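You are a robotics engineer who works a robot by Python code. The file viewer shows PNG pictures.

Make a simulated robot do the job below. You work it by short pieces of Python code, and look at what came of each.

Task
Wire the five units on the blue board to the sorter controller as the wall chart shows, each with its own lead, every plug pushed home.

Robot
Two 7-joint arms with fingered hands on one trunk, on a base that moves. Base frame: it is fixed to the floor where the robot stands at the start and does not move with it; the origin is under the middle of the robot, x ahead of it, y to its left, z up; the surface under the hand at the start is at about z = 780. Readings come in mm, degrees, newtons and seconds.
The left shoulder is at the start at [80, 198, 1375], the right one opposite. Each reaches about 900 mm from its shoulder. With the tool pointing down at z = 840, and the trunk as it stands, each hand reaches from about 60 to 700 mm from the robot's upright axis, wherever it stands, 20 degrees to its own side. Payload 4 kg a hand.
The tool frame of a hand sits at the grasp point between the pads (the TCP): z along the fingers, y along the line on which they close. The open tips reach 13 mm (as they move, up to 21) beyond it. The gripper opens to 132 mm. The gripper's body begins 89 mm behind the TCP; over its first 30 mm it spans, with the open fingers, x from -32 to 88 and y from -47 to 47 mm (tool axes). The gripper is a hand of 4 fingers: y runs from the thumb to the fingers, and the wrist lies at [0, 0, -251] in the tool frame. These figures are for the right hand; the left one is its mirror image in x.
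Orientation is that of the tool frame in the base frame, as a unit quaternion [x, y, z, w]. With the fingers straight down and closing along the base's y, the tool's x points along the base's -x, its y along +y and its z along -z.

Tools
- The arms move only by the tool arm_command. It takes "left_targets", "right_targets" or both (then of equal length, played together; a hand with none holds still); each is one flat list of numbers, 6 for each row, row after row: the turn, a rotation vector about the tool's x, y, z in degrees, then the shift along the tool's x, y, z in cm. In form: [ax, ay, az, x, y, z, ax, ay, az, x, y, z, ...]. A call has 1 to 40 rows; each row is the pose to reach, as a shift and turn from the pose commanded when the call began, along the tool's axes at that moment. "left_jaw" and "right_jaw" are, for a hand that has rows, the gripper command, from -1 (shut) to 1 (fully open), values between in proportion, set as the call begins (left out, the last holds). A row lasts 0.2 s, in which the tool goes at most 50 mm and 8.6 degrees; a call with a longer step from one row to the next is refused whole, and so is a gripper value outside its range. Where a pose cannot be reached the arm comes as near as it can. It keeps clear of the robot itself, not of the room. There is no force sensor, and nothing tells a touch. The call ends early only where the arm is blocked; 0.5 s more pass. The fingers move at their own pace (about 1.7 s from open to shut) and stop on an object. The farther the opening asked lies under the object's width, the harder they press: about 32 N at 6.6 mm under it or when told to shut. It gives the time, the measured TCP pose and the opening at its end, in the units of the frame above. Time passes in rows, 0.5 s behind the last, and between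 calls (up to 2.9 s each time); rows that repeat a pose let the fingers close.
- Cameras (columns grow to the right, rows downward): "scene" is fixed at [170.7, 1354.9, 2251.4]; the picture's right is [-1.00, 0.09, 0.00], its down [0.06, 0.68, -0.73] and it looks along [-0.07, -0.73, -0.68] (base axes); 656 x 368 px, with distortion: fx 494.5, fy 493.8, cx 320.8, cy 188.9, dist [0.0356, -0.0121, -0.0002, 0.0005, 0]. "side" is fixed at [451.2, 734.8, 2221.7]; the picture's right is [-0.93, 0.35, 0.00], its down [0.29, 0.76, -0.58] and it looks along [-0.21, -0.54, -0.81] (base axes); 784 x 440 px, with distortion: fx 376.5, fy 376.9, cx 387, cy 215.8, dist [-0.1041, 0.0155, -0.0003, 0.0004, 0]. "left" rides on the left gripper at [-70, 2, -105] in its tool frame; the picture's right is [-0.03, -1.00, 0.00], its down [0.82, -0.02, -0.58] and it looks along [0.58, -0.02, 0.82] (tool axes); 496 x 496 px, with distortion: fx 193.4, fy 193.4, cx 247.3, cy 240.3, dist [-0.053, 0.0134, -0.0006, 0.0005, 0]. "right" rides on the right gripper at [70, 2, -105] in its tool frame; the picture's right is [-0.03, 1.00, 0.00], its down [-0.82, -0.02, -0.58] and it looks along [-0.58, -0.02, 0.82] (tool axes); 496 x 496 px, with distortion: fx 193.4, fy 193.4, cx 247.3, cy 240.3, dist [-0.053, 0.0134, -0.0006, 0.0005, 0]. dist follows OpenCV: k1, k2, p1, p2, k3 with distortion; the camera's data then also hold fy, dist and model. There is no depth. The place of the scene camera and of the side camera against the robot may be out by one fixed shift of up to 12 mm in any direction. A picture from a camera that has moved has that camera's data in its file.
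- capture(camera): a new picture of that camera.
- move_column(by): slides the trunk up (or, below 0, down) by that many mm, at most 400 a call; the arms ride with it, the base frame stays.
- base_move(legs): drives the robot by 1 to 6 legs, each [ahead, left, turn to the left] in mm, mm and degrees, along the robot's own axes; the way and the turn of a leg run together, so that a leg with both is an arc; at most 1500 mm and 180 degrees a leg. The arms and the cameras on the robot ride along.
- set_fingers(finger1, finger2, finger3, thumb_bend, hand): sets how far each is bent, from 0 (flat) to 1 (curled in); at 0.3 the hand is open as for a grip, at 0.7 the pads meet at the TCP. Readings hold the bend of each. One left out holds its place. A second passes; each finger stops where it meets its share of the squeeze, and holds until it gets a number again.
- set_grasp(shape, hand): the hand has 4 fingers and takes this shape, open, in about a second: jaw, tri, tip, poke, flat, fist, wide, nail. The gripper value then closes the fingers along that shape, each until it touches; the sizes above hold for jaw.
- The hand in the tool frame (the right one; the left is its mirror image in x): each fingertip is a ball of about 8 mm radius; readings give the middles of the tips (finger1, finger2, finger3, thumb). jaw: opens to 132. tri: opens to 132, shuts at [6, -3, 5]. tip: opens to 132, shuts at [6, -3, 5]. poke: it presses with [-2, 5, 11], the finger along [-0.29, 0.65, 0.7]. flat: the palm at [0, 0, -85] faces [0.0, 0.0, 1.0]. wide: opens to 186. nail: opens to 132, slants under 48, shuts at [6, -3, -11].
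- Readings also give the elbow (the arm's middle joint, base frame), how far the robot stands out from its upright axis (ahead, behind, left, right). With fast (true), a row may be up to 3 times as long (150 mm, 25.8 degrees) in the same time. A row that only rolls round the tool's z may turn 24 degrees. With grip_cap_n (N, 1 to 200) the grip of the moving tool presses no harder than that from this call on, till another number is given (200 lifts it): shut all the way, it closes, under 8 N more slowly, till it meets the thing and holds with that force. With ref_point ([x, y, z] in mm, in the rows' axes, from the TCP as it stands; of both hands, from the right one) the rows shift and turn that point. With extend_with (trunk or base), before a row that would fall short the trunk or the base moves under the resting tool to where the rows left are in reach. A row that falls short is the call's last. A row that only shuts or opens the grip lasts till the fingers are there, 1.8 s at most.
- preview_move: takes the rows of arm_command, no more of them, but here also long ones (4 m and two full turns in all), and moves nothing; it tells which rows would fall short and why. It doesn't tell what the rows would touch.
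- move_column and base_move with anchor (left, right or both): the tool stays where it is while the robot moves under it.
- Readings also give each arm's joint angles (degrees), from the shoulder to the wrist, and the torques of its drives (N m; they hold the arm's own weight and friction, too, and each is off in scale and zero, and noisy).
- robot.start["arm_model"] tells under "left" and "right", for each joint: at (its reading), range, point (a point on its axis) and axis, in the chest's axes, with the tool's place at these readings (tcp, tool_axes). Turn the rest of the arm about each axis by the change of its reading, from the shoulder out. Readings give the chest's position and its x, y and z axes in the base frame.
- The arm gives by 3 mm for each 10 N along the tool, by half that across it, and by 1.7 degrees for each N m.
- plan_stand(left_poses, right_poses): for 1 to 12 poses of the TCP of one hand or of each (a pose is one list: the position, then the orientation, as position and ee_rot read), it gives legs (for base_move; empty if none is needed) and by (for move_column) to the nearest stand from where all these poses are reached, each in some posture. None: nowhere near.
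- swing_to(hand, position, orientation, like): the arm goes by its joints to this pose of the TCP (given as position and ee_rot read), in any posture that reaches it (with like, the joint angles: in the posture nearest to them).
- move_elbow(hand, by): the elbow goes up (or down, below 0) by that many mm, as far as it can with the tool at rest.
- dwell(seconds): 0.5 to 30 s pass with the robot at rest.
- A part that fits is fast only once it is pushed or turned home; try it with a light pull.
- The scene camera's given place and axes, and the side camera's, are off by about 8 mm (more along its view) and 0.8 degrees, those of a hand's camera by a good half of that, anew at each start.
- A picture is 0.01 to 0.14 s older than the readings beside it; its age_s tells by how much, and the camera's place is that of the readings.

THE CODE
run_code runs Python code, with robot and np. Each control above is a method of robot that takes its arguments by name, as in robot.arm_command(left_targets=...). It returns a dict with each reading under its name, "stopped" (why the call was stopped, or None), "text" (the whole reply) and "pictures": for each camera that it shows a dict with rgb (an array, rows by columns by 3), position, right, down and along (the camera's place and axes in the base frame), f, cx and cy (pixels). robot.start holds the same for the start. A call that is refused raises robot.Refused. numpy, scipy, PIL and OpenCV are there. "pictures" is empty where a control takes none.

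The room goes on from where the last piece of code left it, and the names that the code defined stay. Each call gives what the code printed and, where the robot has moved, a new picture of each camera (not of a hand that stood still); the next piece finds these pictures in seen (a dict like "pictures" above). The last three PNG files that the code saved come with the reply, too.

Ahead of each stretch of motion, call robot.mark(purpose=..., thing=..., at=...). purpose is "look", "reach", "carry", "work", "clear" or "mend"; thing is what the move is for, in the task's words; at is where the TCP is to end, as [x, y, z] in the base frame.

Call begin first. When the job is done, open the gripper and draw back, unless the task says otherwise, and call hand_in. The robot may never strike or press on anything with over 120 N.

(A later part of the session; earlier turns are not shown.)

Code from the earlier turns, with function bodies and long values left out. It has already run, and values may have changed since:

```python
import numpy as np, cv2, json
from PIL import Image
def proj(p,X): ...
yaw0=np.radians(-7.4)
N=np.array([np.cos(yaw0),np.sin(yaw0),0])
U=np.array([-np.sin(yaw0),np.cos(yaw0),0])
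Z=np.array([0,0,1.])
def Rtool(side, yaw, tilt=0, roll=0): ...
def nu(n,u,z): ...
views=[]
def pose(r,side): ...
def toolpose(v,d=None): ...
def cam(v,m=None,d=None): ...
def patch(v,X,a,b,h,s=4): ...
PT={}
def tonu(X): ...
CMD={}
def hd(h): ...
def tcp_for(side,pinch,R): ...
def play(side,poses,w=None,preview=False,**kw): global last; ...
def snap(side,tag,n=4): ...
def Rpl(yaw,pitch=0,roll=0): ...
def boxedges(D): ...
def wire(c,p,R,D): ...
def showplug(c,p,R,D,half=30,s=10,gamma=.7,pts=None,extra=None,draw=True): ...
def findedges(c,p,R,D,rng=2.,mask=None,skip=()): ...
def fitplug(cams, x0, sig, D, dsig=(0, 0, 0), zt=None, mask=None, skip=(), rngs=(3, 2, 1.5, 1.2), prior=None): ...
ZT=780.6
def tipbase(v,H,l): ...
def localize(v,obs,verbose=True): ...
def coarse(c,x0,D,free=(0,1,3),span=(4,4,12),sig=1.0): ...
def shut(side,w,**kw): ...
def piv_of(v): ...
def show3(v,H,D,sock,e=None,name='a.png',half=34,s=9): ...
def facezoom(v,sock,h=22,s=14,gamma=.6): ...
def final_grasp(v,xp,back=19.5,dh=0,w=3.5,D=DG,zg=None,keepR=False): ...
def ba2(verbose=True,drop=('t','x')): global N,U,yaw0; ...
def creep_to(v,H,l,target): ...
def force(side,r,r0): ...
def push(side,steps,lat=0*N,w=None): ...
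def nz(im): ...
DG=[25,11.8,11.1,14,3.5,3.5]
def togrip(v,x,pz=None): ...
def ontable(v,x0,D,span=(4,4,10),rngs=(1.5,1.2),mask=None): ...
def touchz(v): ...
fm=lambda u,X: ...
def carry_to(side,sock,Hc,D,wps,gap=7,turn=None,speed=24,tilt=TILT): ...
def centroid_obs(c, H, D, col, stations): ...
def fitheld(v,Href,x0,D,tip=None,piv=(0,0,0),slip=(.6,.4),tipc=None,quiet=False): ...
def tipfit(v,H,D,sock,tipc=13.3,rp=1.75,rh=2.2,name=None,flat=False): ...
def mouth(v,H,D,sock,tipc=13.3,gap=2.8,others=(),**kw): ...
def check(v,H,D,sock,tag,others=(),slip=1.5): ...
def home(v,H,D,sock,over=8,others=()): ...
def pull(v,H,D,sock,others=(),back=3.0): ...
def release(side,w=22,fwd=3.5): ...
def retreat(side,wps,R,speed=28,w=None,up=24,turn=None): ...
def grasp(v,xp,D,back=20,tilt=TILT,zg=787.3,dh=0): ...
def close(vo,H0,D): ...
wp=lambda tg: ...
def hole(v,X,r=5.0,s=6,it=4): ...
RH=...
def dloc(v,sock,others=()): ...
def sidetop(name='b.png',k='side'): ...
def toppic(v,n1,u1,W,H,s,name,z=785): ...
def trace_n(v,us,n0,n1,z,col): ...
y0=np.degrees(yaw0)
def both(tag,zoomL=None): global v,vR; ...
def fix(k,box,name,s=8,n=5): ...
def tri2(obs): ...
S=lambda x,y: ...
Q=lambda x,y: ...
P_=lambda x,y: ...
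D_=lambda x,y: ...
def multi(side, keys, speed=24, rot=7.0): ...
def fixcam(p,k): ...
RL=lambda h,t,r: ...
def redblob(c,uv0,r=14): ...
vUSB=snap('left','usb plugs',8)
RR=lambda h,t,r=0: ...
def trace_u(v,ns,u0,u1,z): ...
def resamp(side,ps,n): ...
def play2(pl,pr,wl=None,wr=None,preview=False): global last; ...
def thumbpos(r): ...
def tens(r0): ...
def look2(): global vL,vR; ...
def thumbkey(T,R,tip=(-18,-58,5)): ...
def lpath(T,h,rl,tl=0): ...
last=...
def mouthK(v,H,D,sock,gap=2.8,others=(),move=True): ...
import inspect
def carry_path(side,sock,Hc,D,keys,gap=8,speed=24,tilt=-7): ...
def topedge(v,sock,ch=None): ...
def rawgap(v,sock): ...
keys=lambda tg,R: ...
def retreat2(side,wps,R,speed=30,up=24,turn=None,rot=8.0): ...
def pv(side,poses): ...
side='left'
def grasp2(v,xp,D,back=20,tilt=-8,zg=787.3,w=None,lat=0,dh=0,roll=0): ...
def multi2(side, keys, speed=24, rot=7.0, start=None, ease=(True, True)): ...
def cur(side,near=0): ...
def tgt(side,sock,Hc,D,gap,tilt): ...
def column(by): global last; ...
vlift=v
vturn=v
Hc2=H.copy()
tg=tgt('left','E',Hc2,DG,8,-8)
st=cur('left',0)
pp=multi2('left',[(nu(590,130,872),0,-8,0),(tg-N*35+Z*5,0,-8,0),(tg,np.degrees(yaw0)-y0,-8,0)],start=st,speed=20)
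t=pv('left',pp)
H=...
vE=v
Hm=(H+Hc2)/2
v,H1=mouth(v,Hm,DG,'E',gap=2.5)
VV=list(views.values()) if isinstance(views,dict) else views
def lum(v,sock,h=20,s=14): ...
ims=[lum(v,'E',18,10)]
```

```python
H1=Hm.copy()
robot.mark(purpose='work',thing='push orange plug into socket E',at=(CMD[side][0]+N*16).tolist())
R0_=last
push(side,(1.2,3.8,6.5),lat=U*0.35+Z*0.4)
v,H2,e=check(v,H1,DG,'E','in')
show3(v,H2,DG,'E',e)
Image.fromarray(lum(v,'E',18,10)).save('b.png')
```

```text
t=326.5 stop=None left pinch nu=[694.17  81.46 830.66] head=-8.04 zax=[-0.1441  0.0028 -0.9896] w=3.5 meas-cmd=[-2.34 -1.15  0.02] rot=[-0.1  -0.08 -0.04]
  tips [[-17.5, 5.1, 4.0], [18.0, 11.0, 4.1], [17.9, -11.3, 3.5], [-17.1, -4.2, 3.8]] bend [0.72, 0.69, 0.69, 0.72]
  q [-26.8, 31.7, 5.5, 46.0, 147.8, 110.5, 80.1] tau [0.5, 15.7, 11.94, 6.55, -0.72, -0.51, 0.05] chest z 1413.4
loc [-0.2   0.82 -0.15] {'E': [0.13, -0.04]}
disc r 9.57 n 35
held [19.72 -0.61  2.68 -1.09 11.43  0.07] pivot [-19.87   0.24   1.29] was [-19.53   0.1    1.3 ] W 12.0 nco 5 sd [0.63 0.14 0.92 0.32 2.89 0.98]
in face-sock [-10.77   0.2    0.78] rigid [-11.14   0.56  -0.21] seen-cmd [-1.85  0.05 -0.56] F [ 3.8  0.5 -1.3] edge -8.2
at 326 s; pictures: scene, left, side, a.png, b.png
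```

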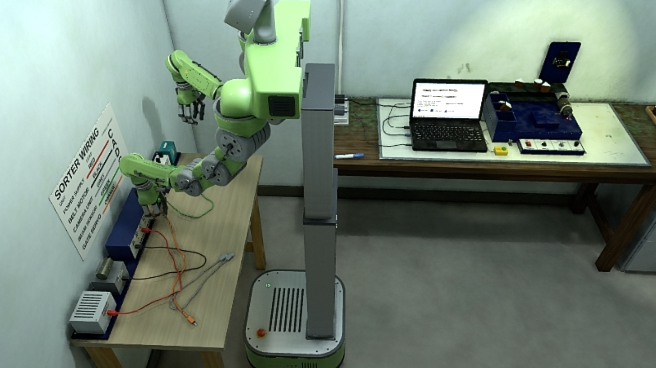

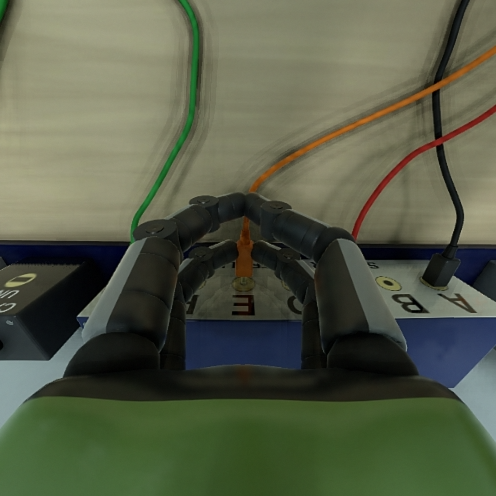

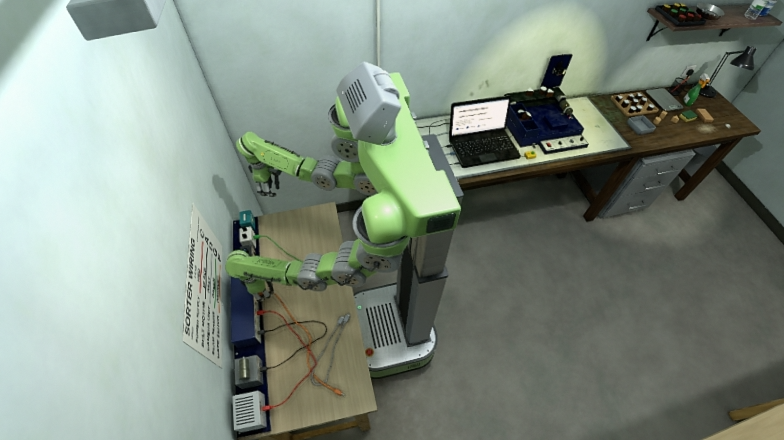

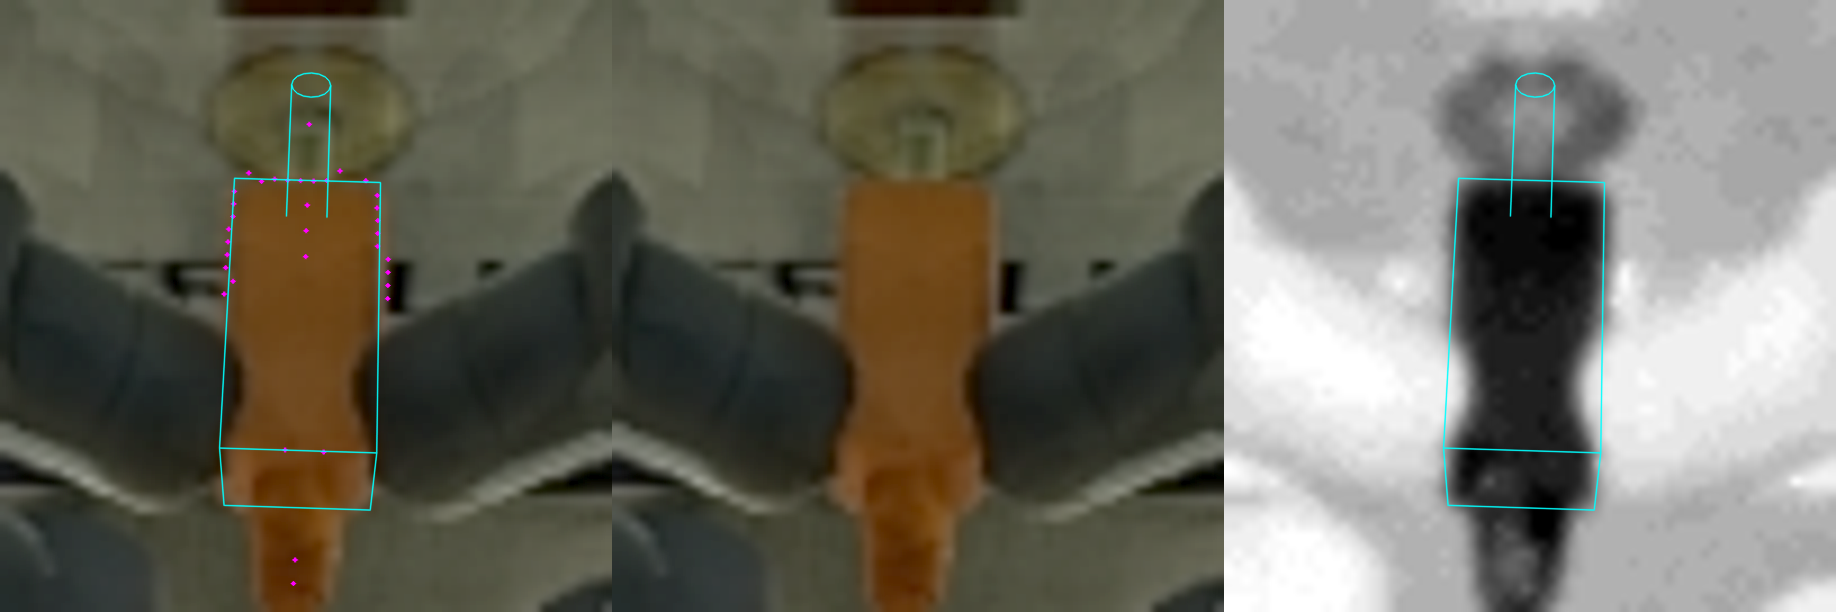

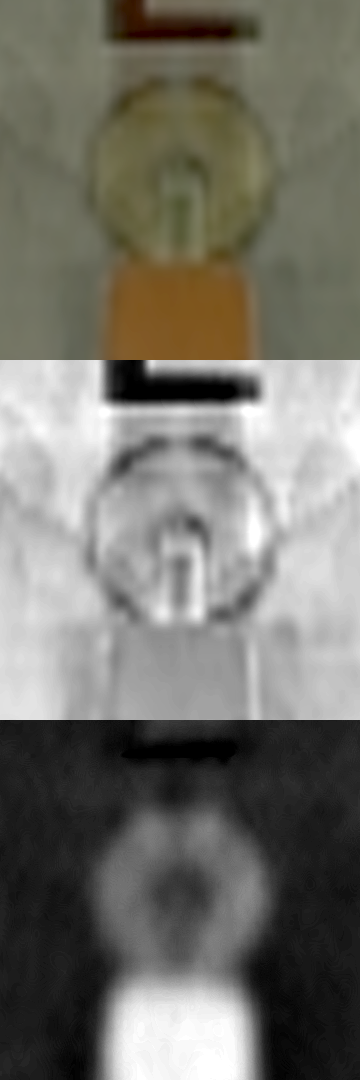

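```python
rem=-(tipbase(v,H1,0)-PT['E'])@N-(CMD[side][0]-toolpose(v)[0])@N;print(rem)
push(side,(rem*.35,rem*.7,rem+1,rem+5,rem+8),lat=-U*0.2+Z*0.2)
v=snap(side,'home',4);localize(v,{'B':hole(v,PT['B'],r=6)})
H3,e=fitheld(v,H1,H1,DG,slip=(1.5,.4));print('face-sock',tonu(tipbase(v,H3,0)-PT['E']).round(2),'F',force(side,last,R0_))
Image.fromarray(np.hstack([facezoom(v,'E',h=20,s=14),facezoom(v,'A',h=20,s=14)])).save('b.png')
show3(v,H3,DG,'E',e)
```

```text
9.296341287027705
t=327.7 stop=None left pinch nu=[704.5   81.33 830.25] head=-7.80 zax=[-0.156   0.0037 -0.9877] w=3.6 meas-cmd=[-9.21 -1.16 -0.38] rot=[-0.01  0.61  0.19]
  tips [[-17.5, 5.1, 4.0], [18.0, 11.0, 4.1], [18.2, -10.8, 3.1], [-17.1, -4.2, 3.8]] bend [0.72, 0.69, 0.69, 0.72]
  q [-26.1, 37.5, 2.2, 40.0, 149.9, 106.6, 81.3] tau [4.72, 21.82, 15.4, 9.11, -2.39, -4.64, 0.03] chest z 1414.2
loc [0.22 0.27 0.44] {'B': [0.06, 0.08]}
held [19.09 -0.13  3.8  -0.09 15.08  0.07] pivot [-19.42   0.1    1.3 ] was [-19.53   0.1    1.3 ] W 12.4 nco 5 sd [0.42 0.15 0.59 0.35 1.84 0.98]
face-sock [-0.78 -0.31  1.86] F [ 21.8  -0.7 -10.9]
at 328 s; pictures: scene, left, side, b.png, a.png
```

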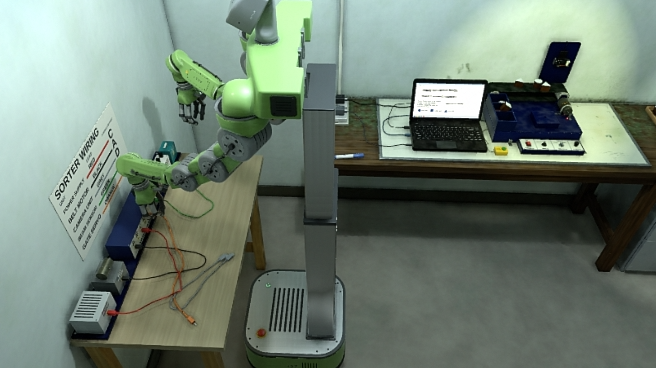

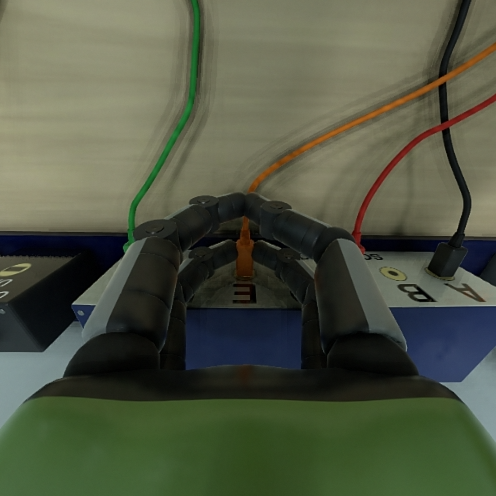

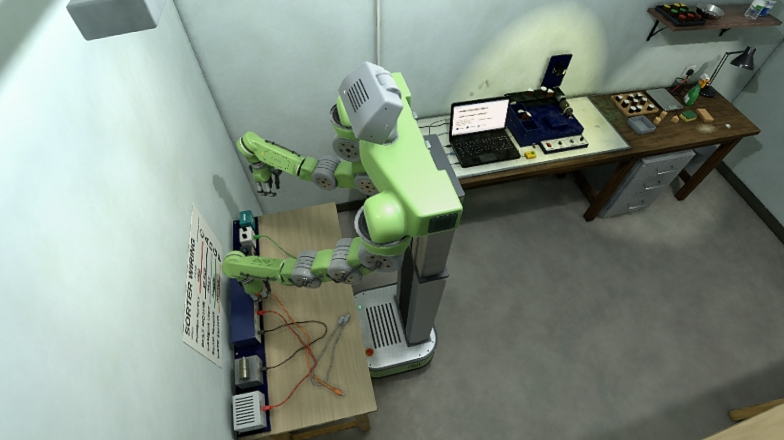

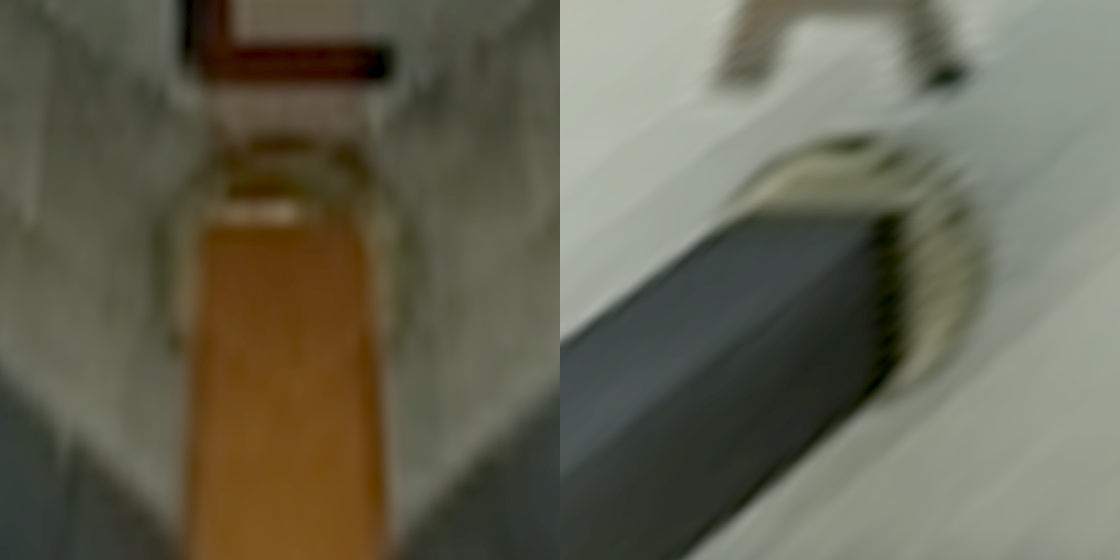

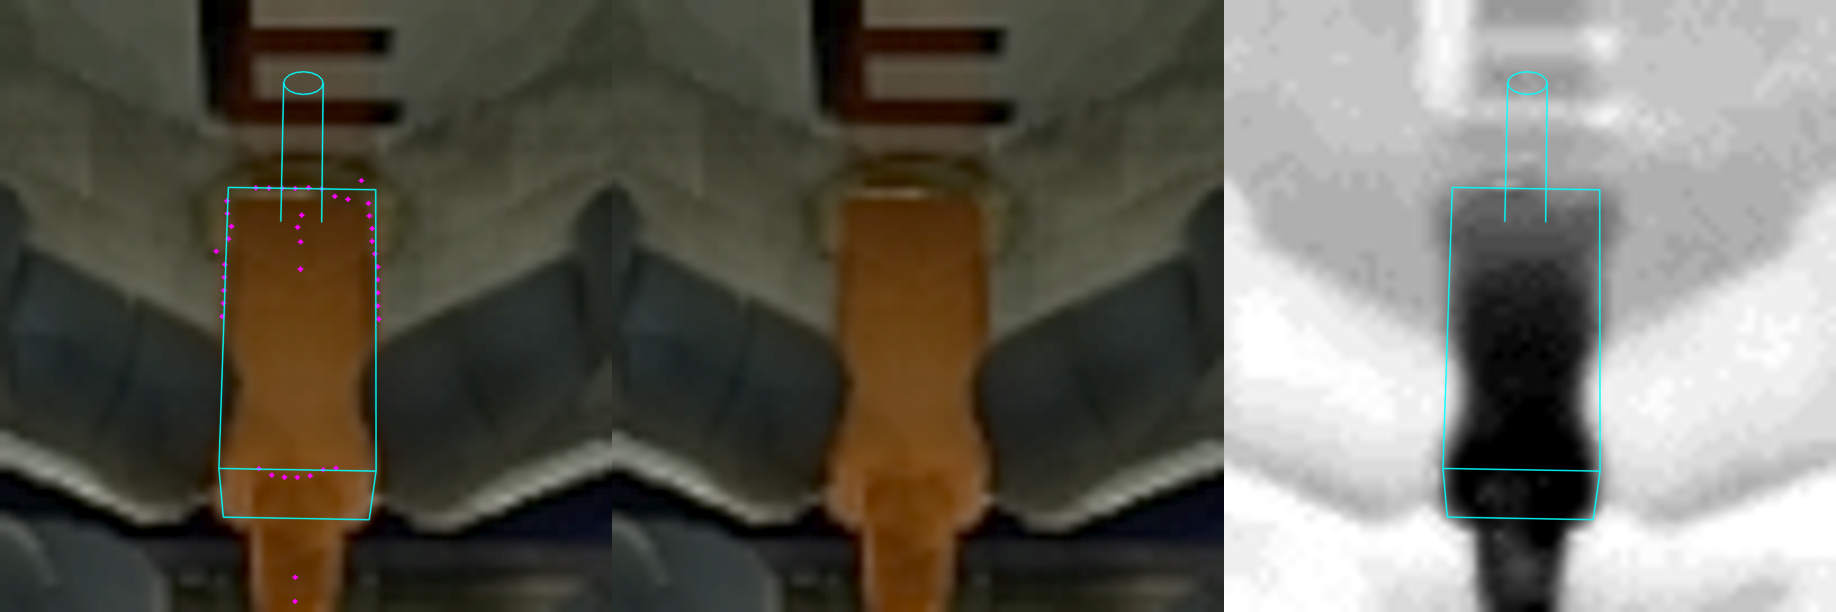

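```python
vh=v
df=(CMD[side][0]-pose(last,side)[0])@N;print(df)
push(side,(-df*.6,-df-2.8))
v=snap(side,'pull',4);print('F',force(side,last,R0_));localize(v,{'B':hole(v,PT['B'],r=6)})
vbm=VV[46]
Image.fromarray(np.hstack([facezoom(vh,'E',h=20,s=14),facezoom(v,'E',h=20,s=14),facezoom(vbm,'beam',h=20,s=14)])).save('b.png')
toppic(vturn,480,320,160,130,8,'a.png',z=788)
sidetop('c.png')
```

```text
9.210029809834896
t=328.5 stop=None left pinch nu=[704.72  82.67 830.39] head=-8.05 zax=[-0.142   0.0009 -0.9899] w=3.4 meas-cmd=[ 2.91  0.27 -0.48] rot=[-0.2  -0.2  -0.03]
  tips [[-17.5, 5.1, 4.0], [18.0, 11.0, 4.1], [18.0, -10.6, 4.5], [-17.1, -4.2, 3.8]] bend [0.72, 0.69, 0.69, 0.72]
  q [-26.5, 33.3, 4.8, 44.5, 148.3, 109.3, 80.4] tau [-1.12, 13.9, 10.02, 4.96, -0.09, 0.76, 0.05] chest z 1413.5
F [-1.9  0.5 -0.2]
loc [-0.07  0.15  0.09] {'B': [0.03, -0.0]}
at 328 s; pictures: scene, right, side, b.png, a.png, c.png
```

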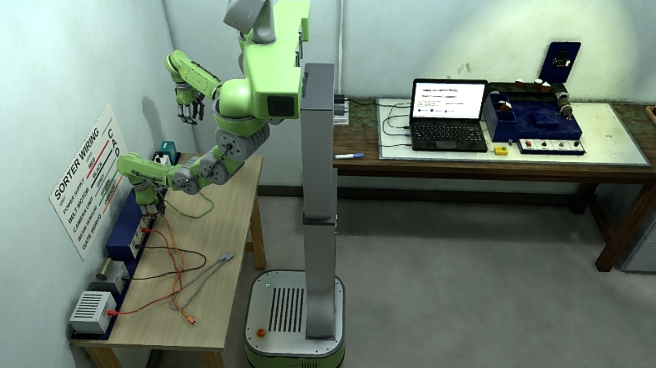

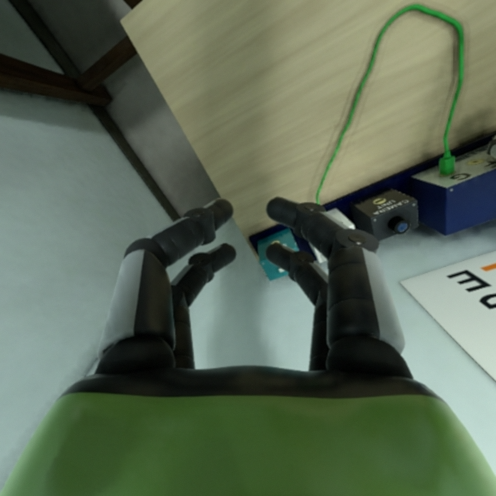

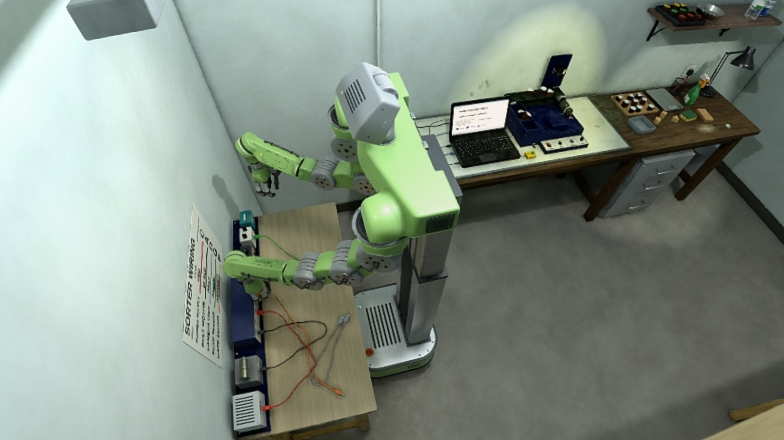

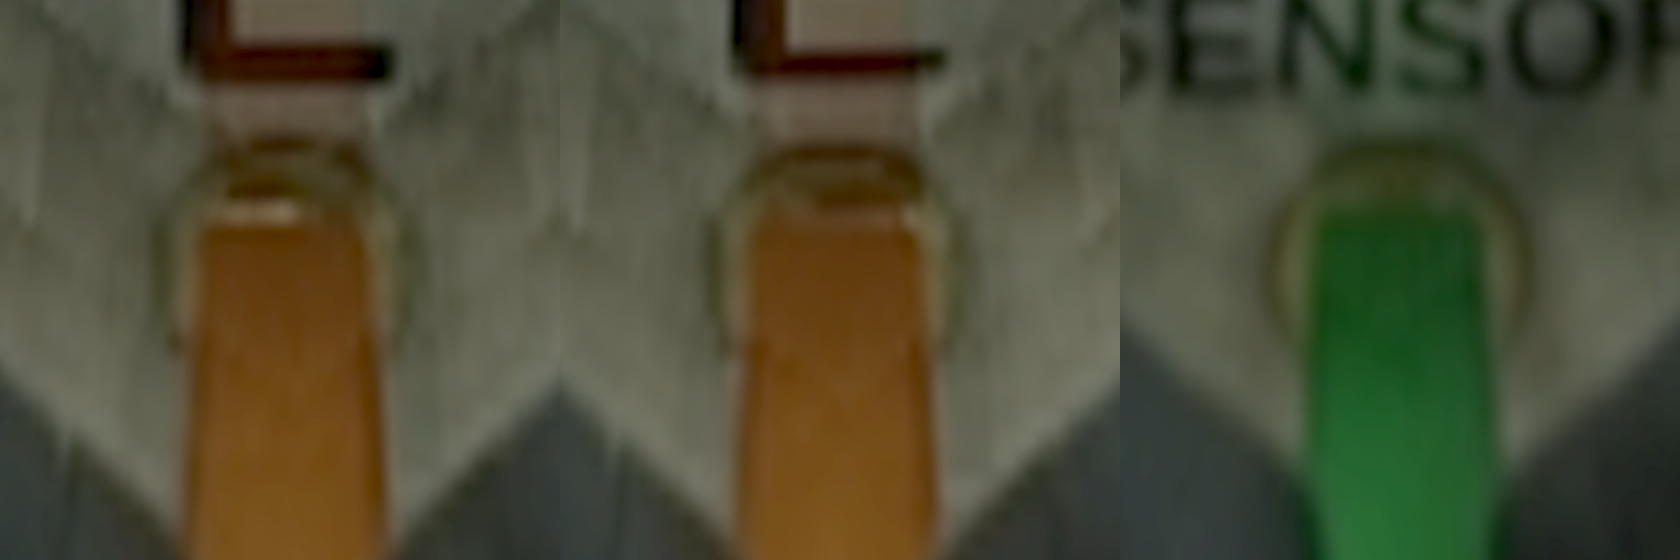

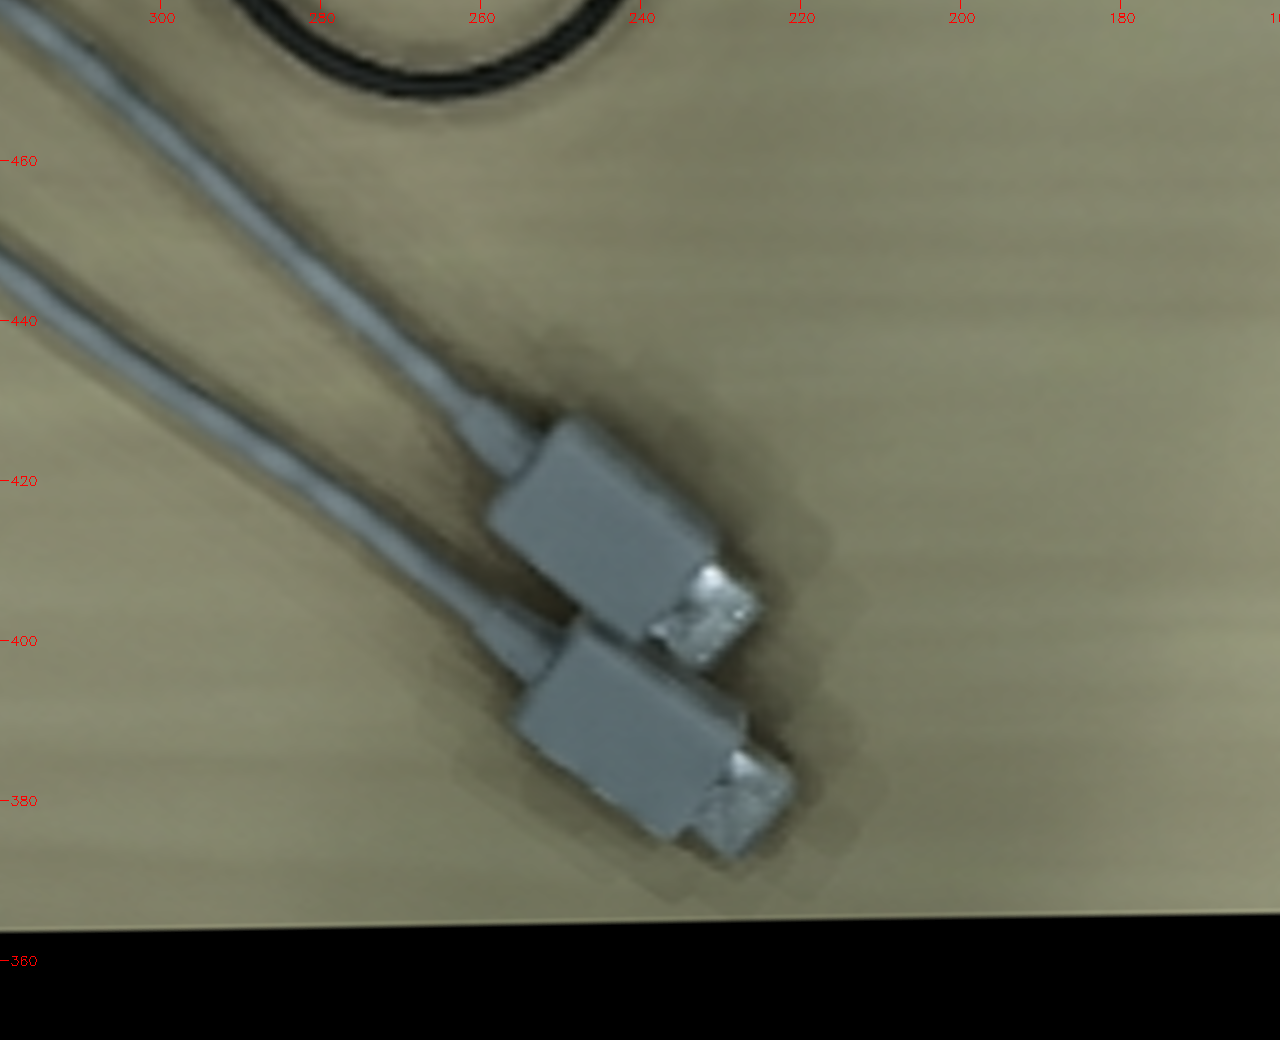

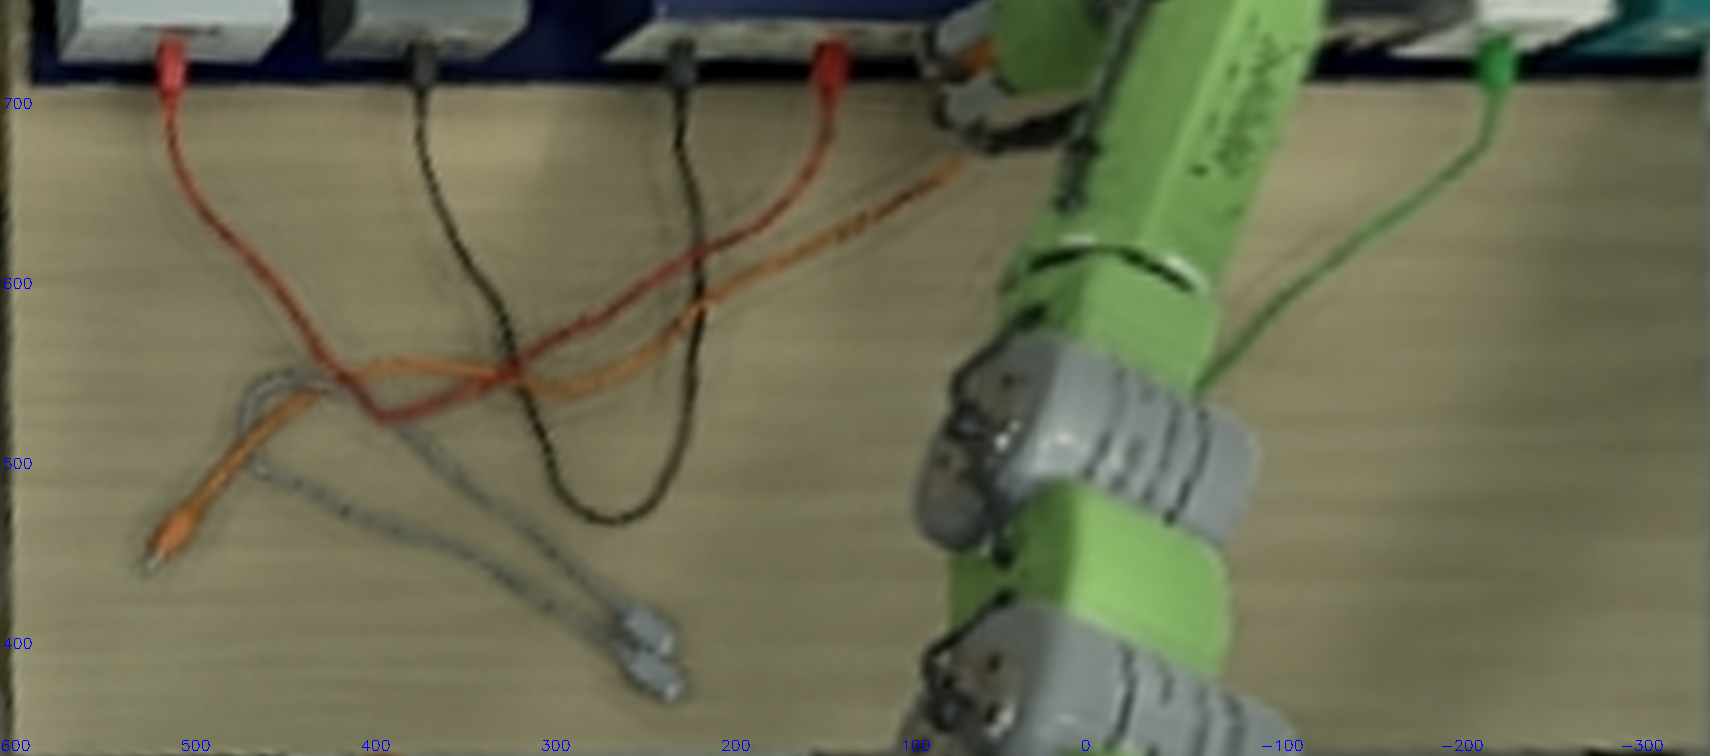

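```python
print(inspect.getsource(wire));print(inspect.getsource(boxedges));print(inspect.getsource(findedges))
DU=[24.5,16,8.5,11,12,4.5]
ims=[]
for nm,(n_,u_,h_) in {'g1':(407,235,-130),'g2':(383,231,-127)}.items():
    x0=np.r_[nu(n_,u_,ZT+4.3),y0+h_,0,0]
    xx=coarse(cam(vturn),x0,DU,span=(3,3,6))
    xx,D2,sd_,e=fitplug([cam(vturn)],xx,[5,5,3,6,.5,.5],DU,dsig=(2,2,2),zt=(ZT,.15),rngs=(1.8,1.2))
    print(nm,tonu(xx[:3]).round(1),(xx[3]-y0).round(1),D2.round(2),sd_[6:].round(2))
    ims.append(showplug(cam(vturn),xx[:3],Rpl(*xx[3:]),D2,32,12,pts=e[0]))
    globals()['x_'+nm]=xx
Image.fromarray(np.hstack(ims)).save('a.png')
print(type(vUSB), len(vUSB) if isinstance(vUSB,(list,tuple)) else list(vUSB.keys())[:30])
```

```text
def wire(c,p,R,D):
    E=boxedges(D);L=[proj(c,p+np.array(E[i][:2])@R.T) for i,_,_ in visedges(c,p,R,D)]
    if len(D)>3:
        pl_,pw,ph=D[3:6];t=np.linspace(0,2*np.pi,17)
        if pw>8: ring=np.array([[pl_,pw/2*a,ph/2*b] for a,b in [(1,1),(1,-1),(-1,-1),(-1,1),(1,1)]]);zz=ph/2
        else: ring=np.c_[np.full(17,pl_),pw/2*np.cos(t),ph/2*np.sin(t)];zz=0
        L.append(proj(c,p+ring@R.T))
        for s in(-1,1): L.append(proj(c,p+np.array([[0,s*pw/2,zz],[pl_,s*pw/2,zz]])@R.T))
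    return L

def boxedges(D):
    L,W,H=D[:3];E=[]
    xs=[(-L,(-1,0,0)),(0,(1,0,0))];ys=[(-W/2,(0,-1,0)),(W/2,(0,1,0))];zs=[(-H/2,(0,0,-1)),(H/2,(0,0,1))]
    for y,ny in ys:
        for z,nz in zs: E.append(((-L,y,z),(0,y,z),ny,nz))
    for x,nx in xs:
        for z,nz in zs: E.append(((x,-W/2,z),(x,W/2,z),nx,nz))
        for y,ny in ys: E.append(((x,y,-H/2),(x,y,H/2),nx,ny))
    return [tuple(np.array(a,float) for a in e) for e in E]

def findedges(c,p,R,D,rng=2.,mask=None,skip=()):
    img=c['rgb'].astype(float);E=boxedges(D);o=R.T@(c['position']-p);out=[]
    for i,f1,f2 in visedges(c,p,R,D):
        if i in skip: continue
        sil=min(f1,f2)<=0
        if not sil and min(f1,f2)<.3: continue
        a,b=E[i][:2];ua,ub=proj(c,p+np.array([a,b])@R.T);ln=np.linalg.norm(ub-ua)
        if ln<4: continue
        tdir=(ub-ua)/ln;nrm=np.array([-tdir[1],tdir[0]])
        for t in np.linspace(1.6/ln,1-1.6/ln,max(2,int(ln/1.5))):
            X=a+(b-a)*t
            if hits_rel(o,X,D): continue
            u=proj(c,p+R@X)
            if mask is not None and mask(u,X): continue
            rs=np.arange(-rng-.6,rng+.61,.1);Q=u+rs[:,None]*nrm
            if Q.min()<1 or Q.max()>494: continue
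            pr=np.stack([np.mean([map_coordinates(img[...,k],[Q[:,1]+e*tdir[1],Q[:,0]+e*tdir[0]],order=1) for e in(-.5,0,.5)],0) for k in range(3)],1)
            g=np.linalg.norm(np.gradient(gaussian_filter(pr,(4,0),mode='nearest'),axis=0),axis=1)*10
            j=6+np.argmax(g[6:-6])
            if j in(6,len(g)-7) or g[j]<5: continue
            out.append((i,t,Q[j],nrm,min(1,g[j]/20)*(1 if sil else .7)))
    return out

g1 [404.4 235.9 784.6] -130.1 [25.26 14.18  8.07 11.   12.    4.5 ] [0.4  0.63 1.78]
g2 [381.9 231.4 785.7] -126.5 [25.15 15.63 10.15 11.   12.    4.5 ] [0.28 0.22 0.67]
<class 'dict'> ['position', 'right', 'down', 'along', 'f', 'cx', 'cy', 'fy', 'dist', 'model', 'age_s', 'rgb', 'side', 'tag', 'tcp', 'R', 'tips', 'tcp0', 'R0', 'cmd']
at 328 s; pictures: a.png
```

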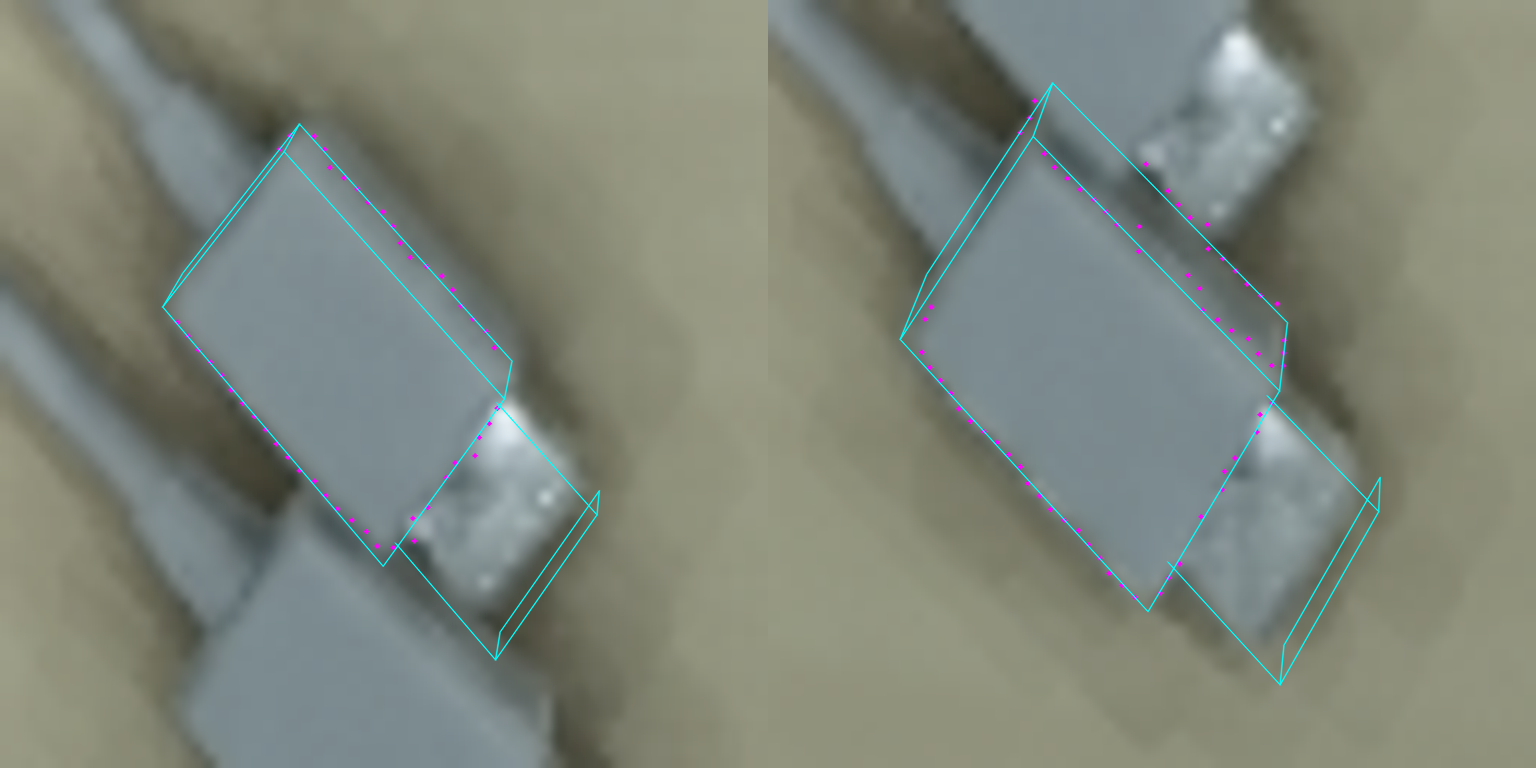

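```python
DU=[25,16,10.5,8.5,12,4.5]
ims=[];ims2=[]
for nm in ('g1','g2'):
    x0=globals()['x_'+nm].copy();x0[2]=ZT+5.25
    if nm=='g1': x0[:3]+=nu(1,-0.7,0)-nu(0,0,0)
    xx,D2,sd_,e=fitplug([cam(vturn),cam(vlift)],x0,[3,3,3,4,.5,.5],DU,dsig=(1,.7,1),zt=(ZT,.15),rngs=(1.3,1.0))
    print(nm,tonu(xx[:3]).round(1),(xx[3]-y0).round(1),D2.round(2),sd_[6:].round(2))
    ims.append(showplug(cam(vturn),xx[:3],Rpl(*xx[3:]),D2,32,9,pts=e[0]));ims2.append(showplug(cam(vlift),xx[:3],Rpl(*xx[3:]),D2,24,12,pts=e[1]))
    globals()['x_'+nm]=xx
Image.fromarray(np.vstack([np.hstack(ims),np.hstack(ims2)])).save('a.png')
print(vUSB['tag'],tonu(cam(vUSB)['position']))
toppic(vUSB,510,260,110,110,9,'b.png',z=789)
Image.fromarray(np.hstack([facezoom(vE,'cam',h=16,s=16),facezoom(vturn,'cam',h=16,s=16),facezoom(vL_r1 if 'vL_r1' in globals() else [w for w in VV if w['tag']=='over r1'][-1],'cam',h=16,s=16)])).save('c.png')
```

```text
g1 [405.  235.4 784.8] -130.8 [25.13 15.93  8.59  8.5  12.    4.5 ] [0.25 0.19 0.49]
g2 [381.5 231.5 784.9] -125.6 [25.31 16.04  8.82  8.5  12.    4.5 ] [0.2  0.17 0.38]
usb plugs [475.37165965 165.29279342 931.23011754]
at 328 s; pictures: a.png, b.png, c.png
```

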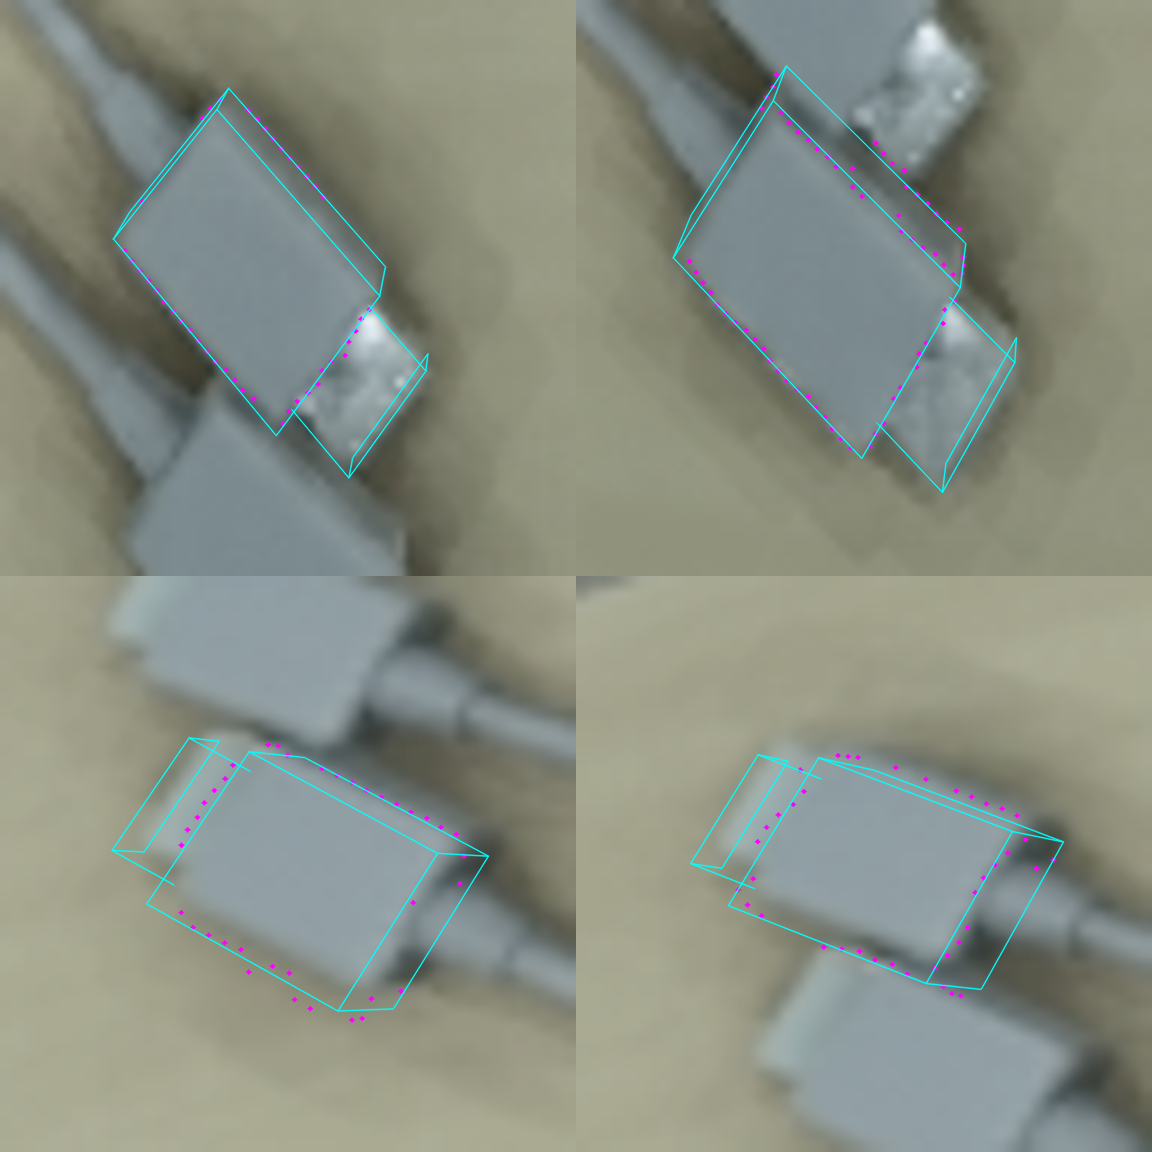

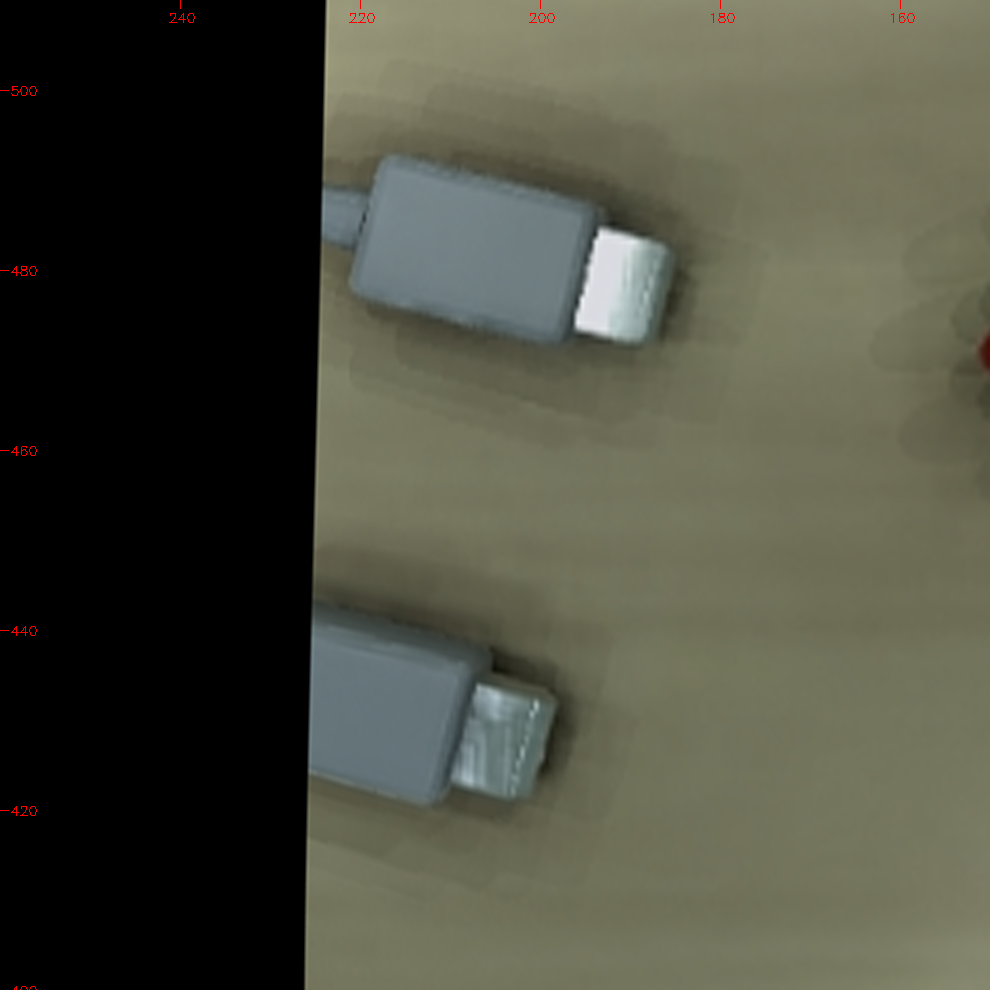

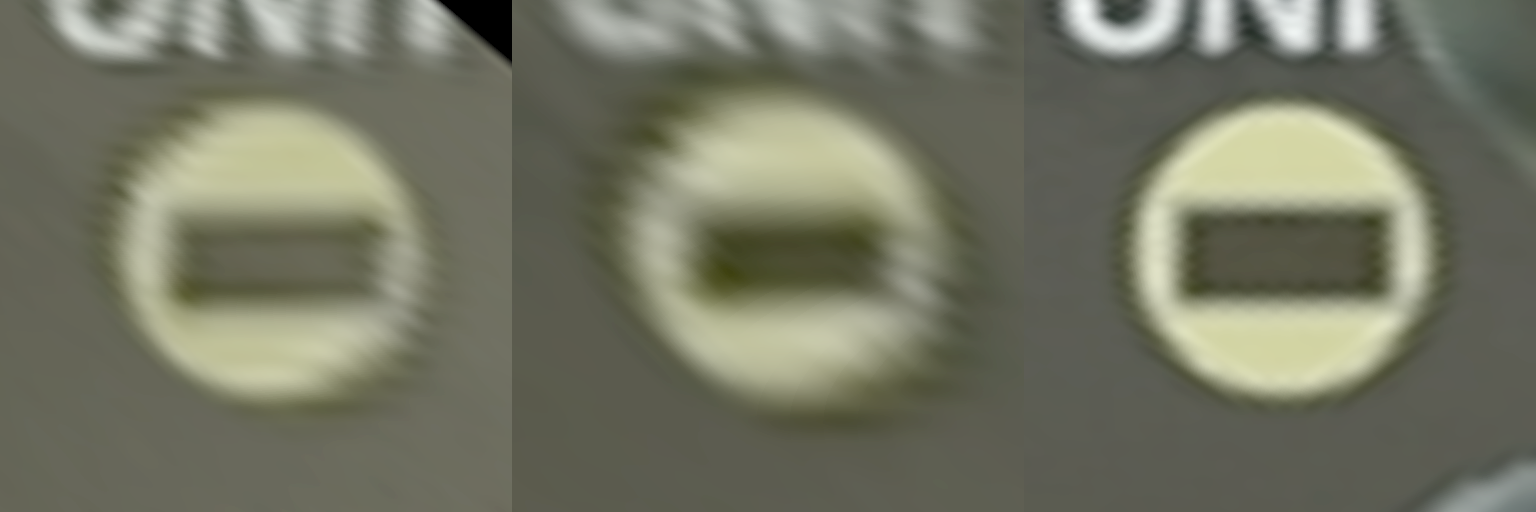

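```python
DU=[25,16,8.7,9,12,4.5]
def ab(xp,a,b,z):
    g=xp[:3]+hd(xp[3])*a-np.cross(Z,hd(xp[3]))*b;g=g.copy();g[2]=z;return g
hg=x_g1[3]-y0
st=cur('left',0);st2=(st[0]+N*3,)+st[1:]
def plan_g1(st2):
    return multi2('left',[(st2[0]+Z*30-N*5,0,-8,0),(nu(630,110,872),-15,-8,0),(nu(520,220,850),-85,-9,0),(ab(x_g1,-42,-8.3,830),hg,-9,0),(ab(x_g1,-40,-8.3,810),hg,-9,0)],start=st2,speed=30,rot=7.8)
pp=plan_g1(st2);print(len(pp),pv('left',pp))
Rg_=Rtool('left',x_g1[3],-9)
ext=[(tcp_for('left',ab(x_g1,a,b,z),Rg_),Rg_) for a,b,z in [(-40,-8.3,787),(-33,0,787),(-20,0,787),(-20,0,830)]]
print(pv('left',pp+ext))
```

```text
23 every row is in reach
every row is in reach
at 328 s; pictures: scene, side
```

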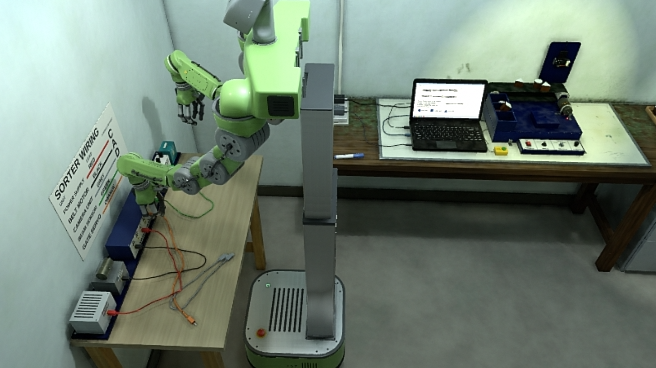

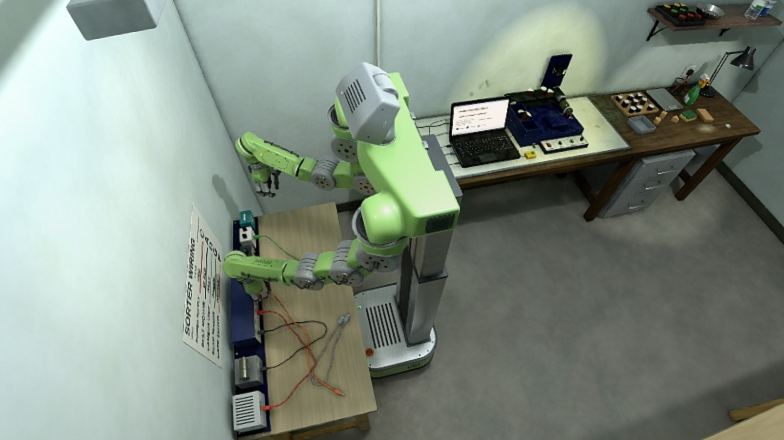

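```python
side='left'
robot.mark(purpose='clear',thing='orange plug in socket E',at=(CMD[side][0]+Z*24).tolist())
p,R=CMD[side];play(side,[(p+N*3.2,R)]);shut(side,21.5)
vEr=snap(side,'E released',3)
pp=plan_g1(cur('left',0))
CUR='grey';THING='grey lead plug, to socket D'
robot.mark(purpose='reach',thing='grey lead plug',at=pp[-1][0].tolist())
play(side,pp)
vL=snap(side,'over g1',5)
x,e=ontable(vL,x_g1,DU,span=(2,2,4));print(tonu(x[:3]),x[3]-y0)
x2,e2=ontable(vL,x_g2,DU,span=(2,2,4));print(tonu(x2[:3]),x2[3]-y0)
Image.fromarray(np.hstack([showplug(cam(vL),x[:3],Rpl(*x[3:]),DU,45,9,pts=e),showplug(cam(vL),x2[:3],Rpl(*x2[3:]),DU,45,9,pts=e2)])).save('a.png')
toppic(vL,500,330,140,140,7,'b.png',z=783)
Image.fromarray(facezoom(vEr,'E',h=30,s=10)).save('c.png')
```

```text
t=328.9 stop=None left pinch nu=[704.81  82.64 830.16] head=-7.92 zax=[-0.1442  0.0046 -0.9895] w=3.4 meas-cmd=[-0.18  0.18 -0.68] rot=[ 0.03 -0.08  0.07]
  tips [[-17.5, 5.1, 4.0], [18.0, 11.0, 4.1], [18.0, -10.6, 4.5], [-17.1, -4.2, 3.8]] bend [0.72, 0.69, 0.69, 0.72]
  q [-26.4, 34.3, 4.2, 43.4, 148.6, 108.6, 80.7] tau [-0.11, 15.32, 10.33, 5.2, -0.06, 0.14, 0.06] chest z 1413.0
t=330.2 stop=None left pinch nu=[705.03  81.05 829.66] head=-7.93 zax=[-0.1441  0.0026 -0.9896] w=21.5 meas-cmd=[ 0.04 -1.4  -1.18] rot=[-0.09 -0.08  0.08]
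  tips [[-17.9, 17.7, 5.3], [17.5, 18.3, 4.7], [17.9, -19.2, 5.0], [-18.8, -19.7, 4.7]] bend [0.64, 0.63, 0.63, 0.64]
  q [-26.4, 34.5, 4.1, 43.2, 148.7, 108.4, 80.7] tau [-0.76, 15.22, 11.02, 5.7, -0.08, 0.24, 0.02] chest z 1413.2
t=335.2 stop=None left pinch nu=[436.08 259.97 808.11] head=-138.23 zax=[ 0.1066  0.1171 -0.9874] w=21.5 meas-cmd=[-1.44 -0.18 -1.85] rot=[-0.1  -0.28  0.26]
  tips [[-17.9, 17.7, 5.3], [17.5, 18.3, 4.7], [17.9, -19.2, 5.0], [-18.8, -19.7, 4.7]] bend [0.64, 0.63, 0.63, 0.64]
  q [-22.5, -44.5, 32.3, 98.1, 140.8, 99.5, -48.3] tau [-0.48, -0.03, 5.88, 5.78, -0.23, -0.08, 0.07] chest z 1413.7
[404.7808299  235.51657949 785.04148958] -128.5572525446601
[382.34903234 231.74805414 785.06767722] -122.04297487815786
at 335 s; pictures: scene, left, side, a.png, b.png, c.png
```

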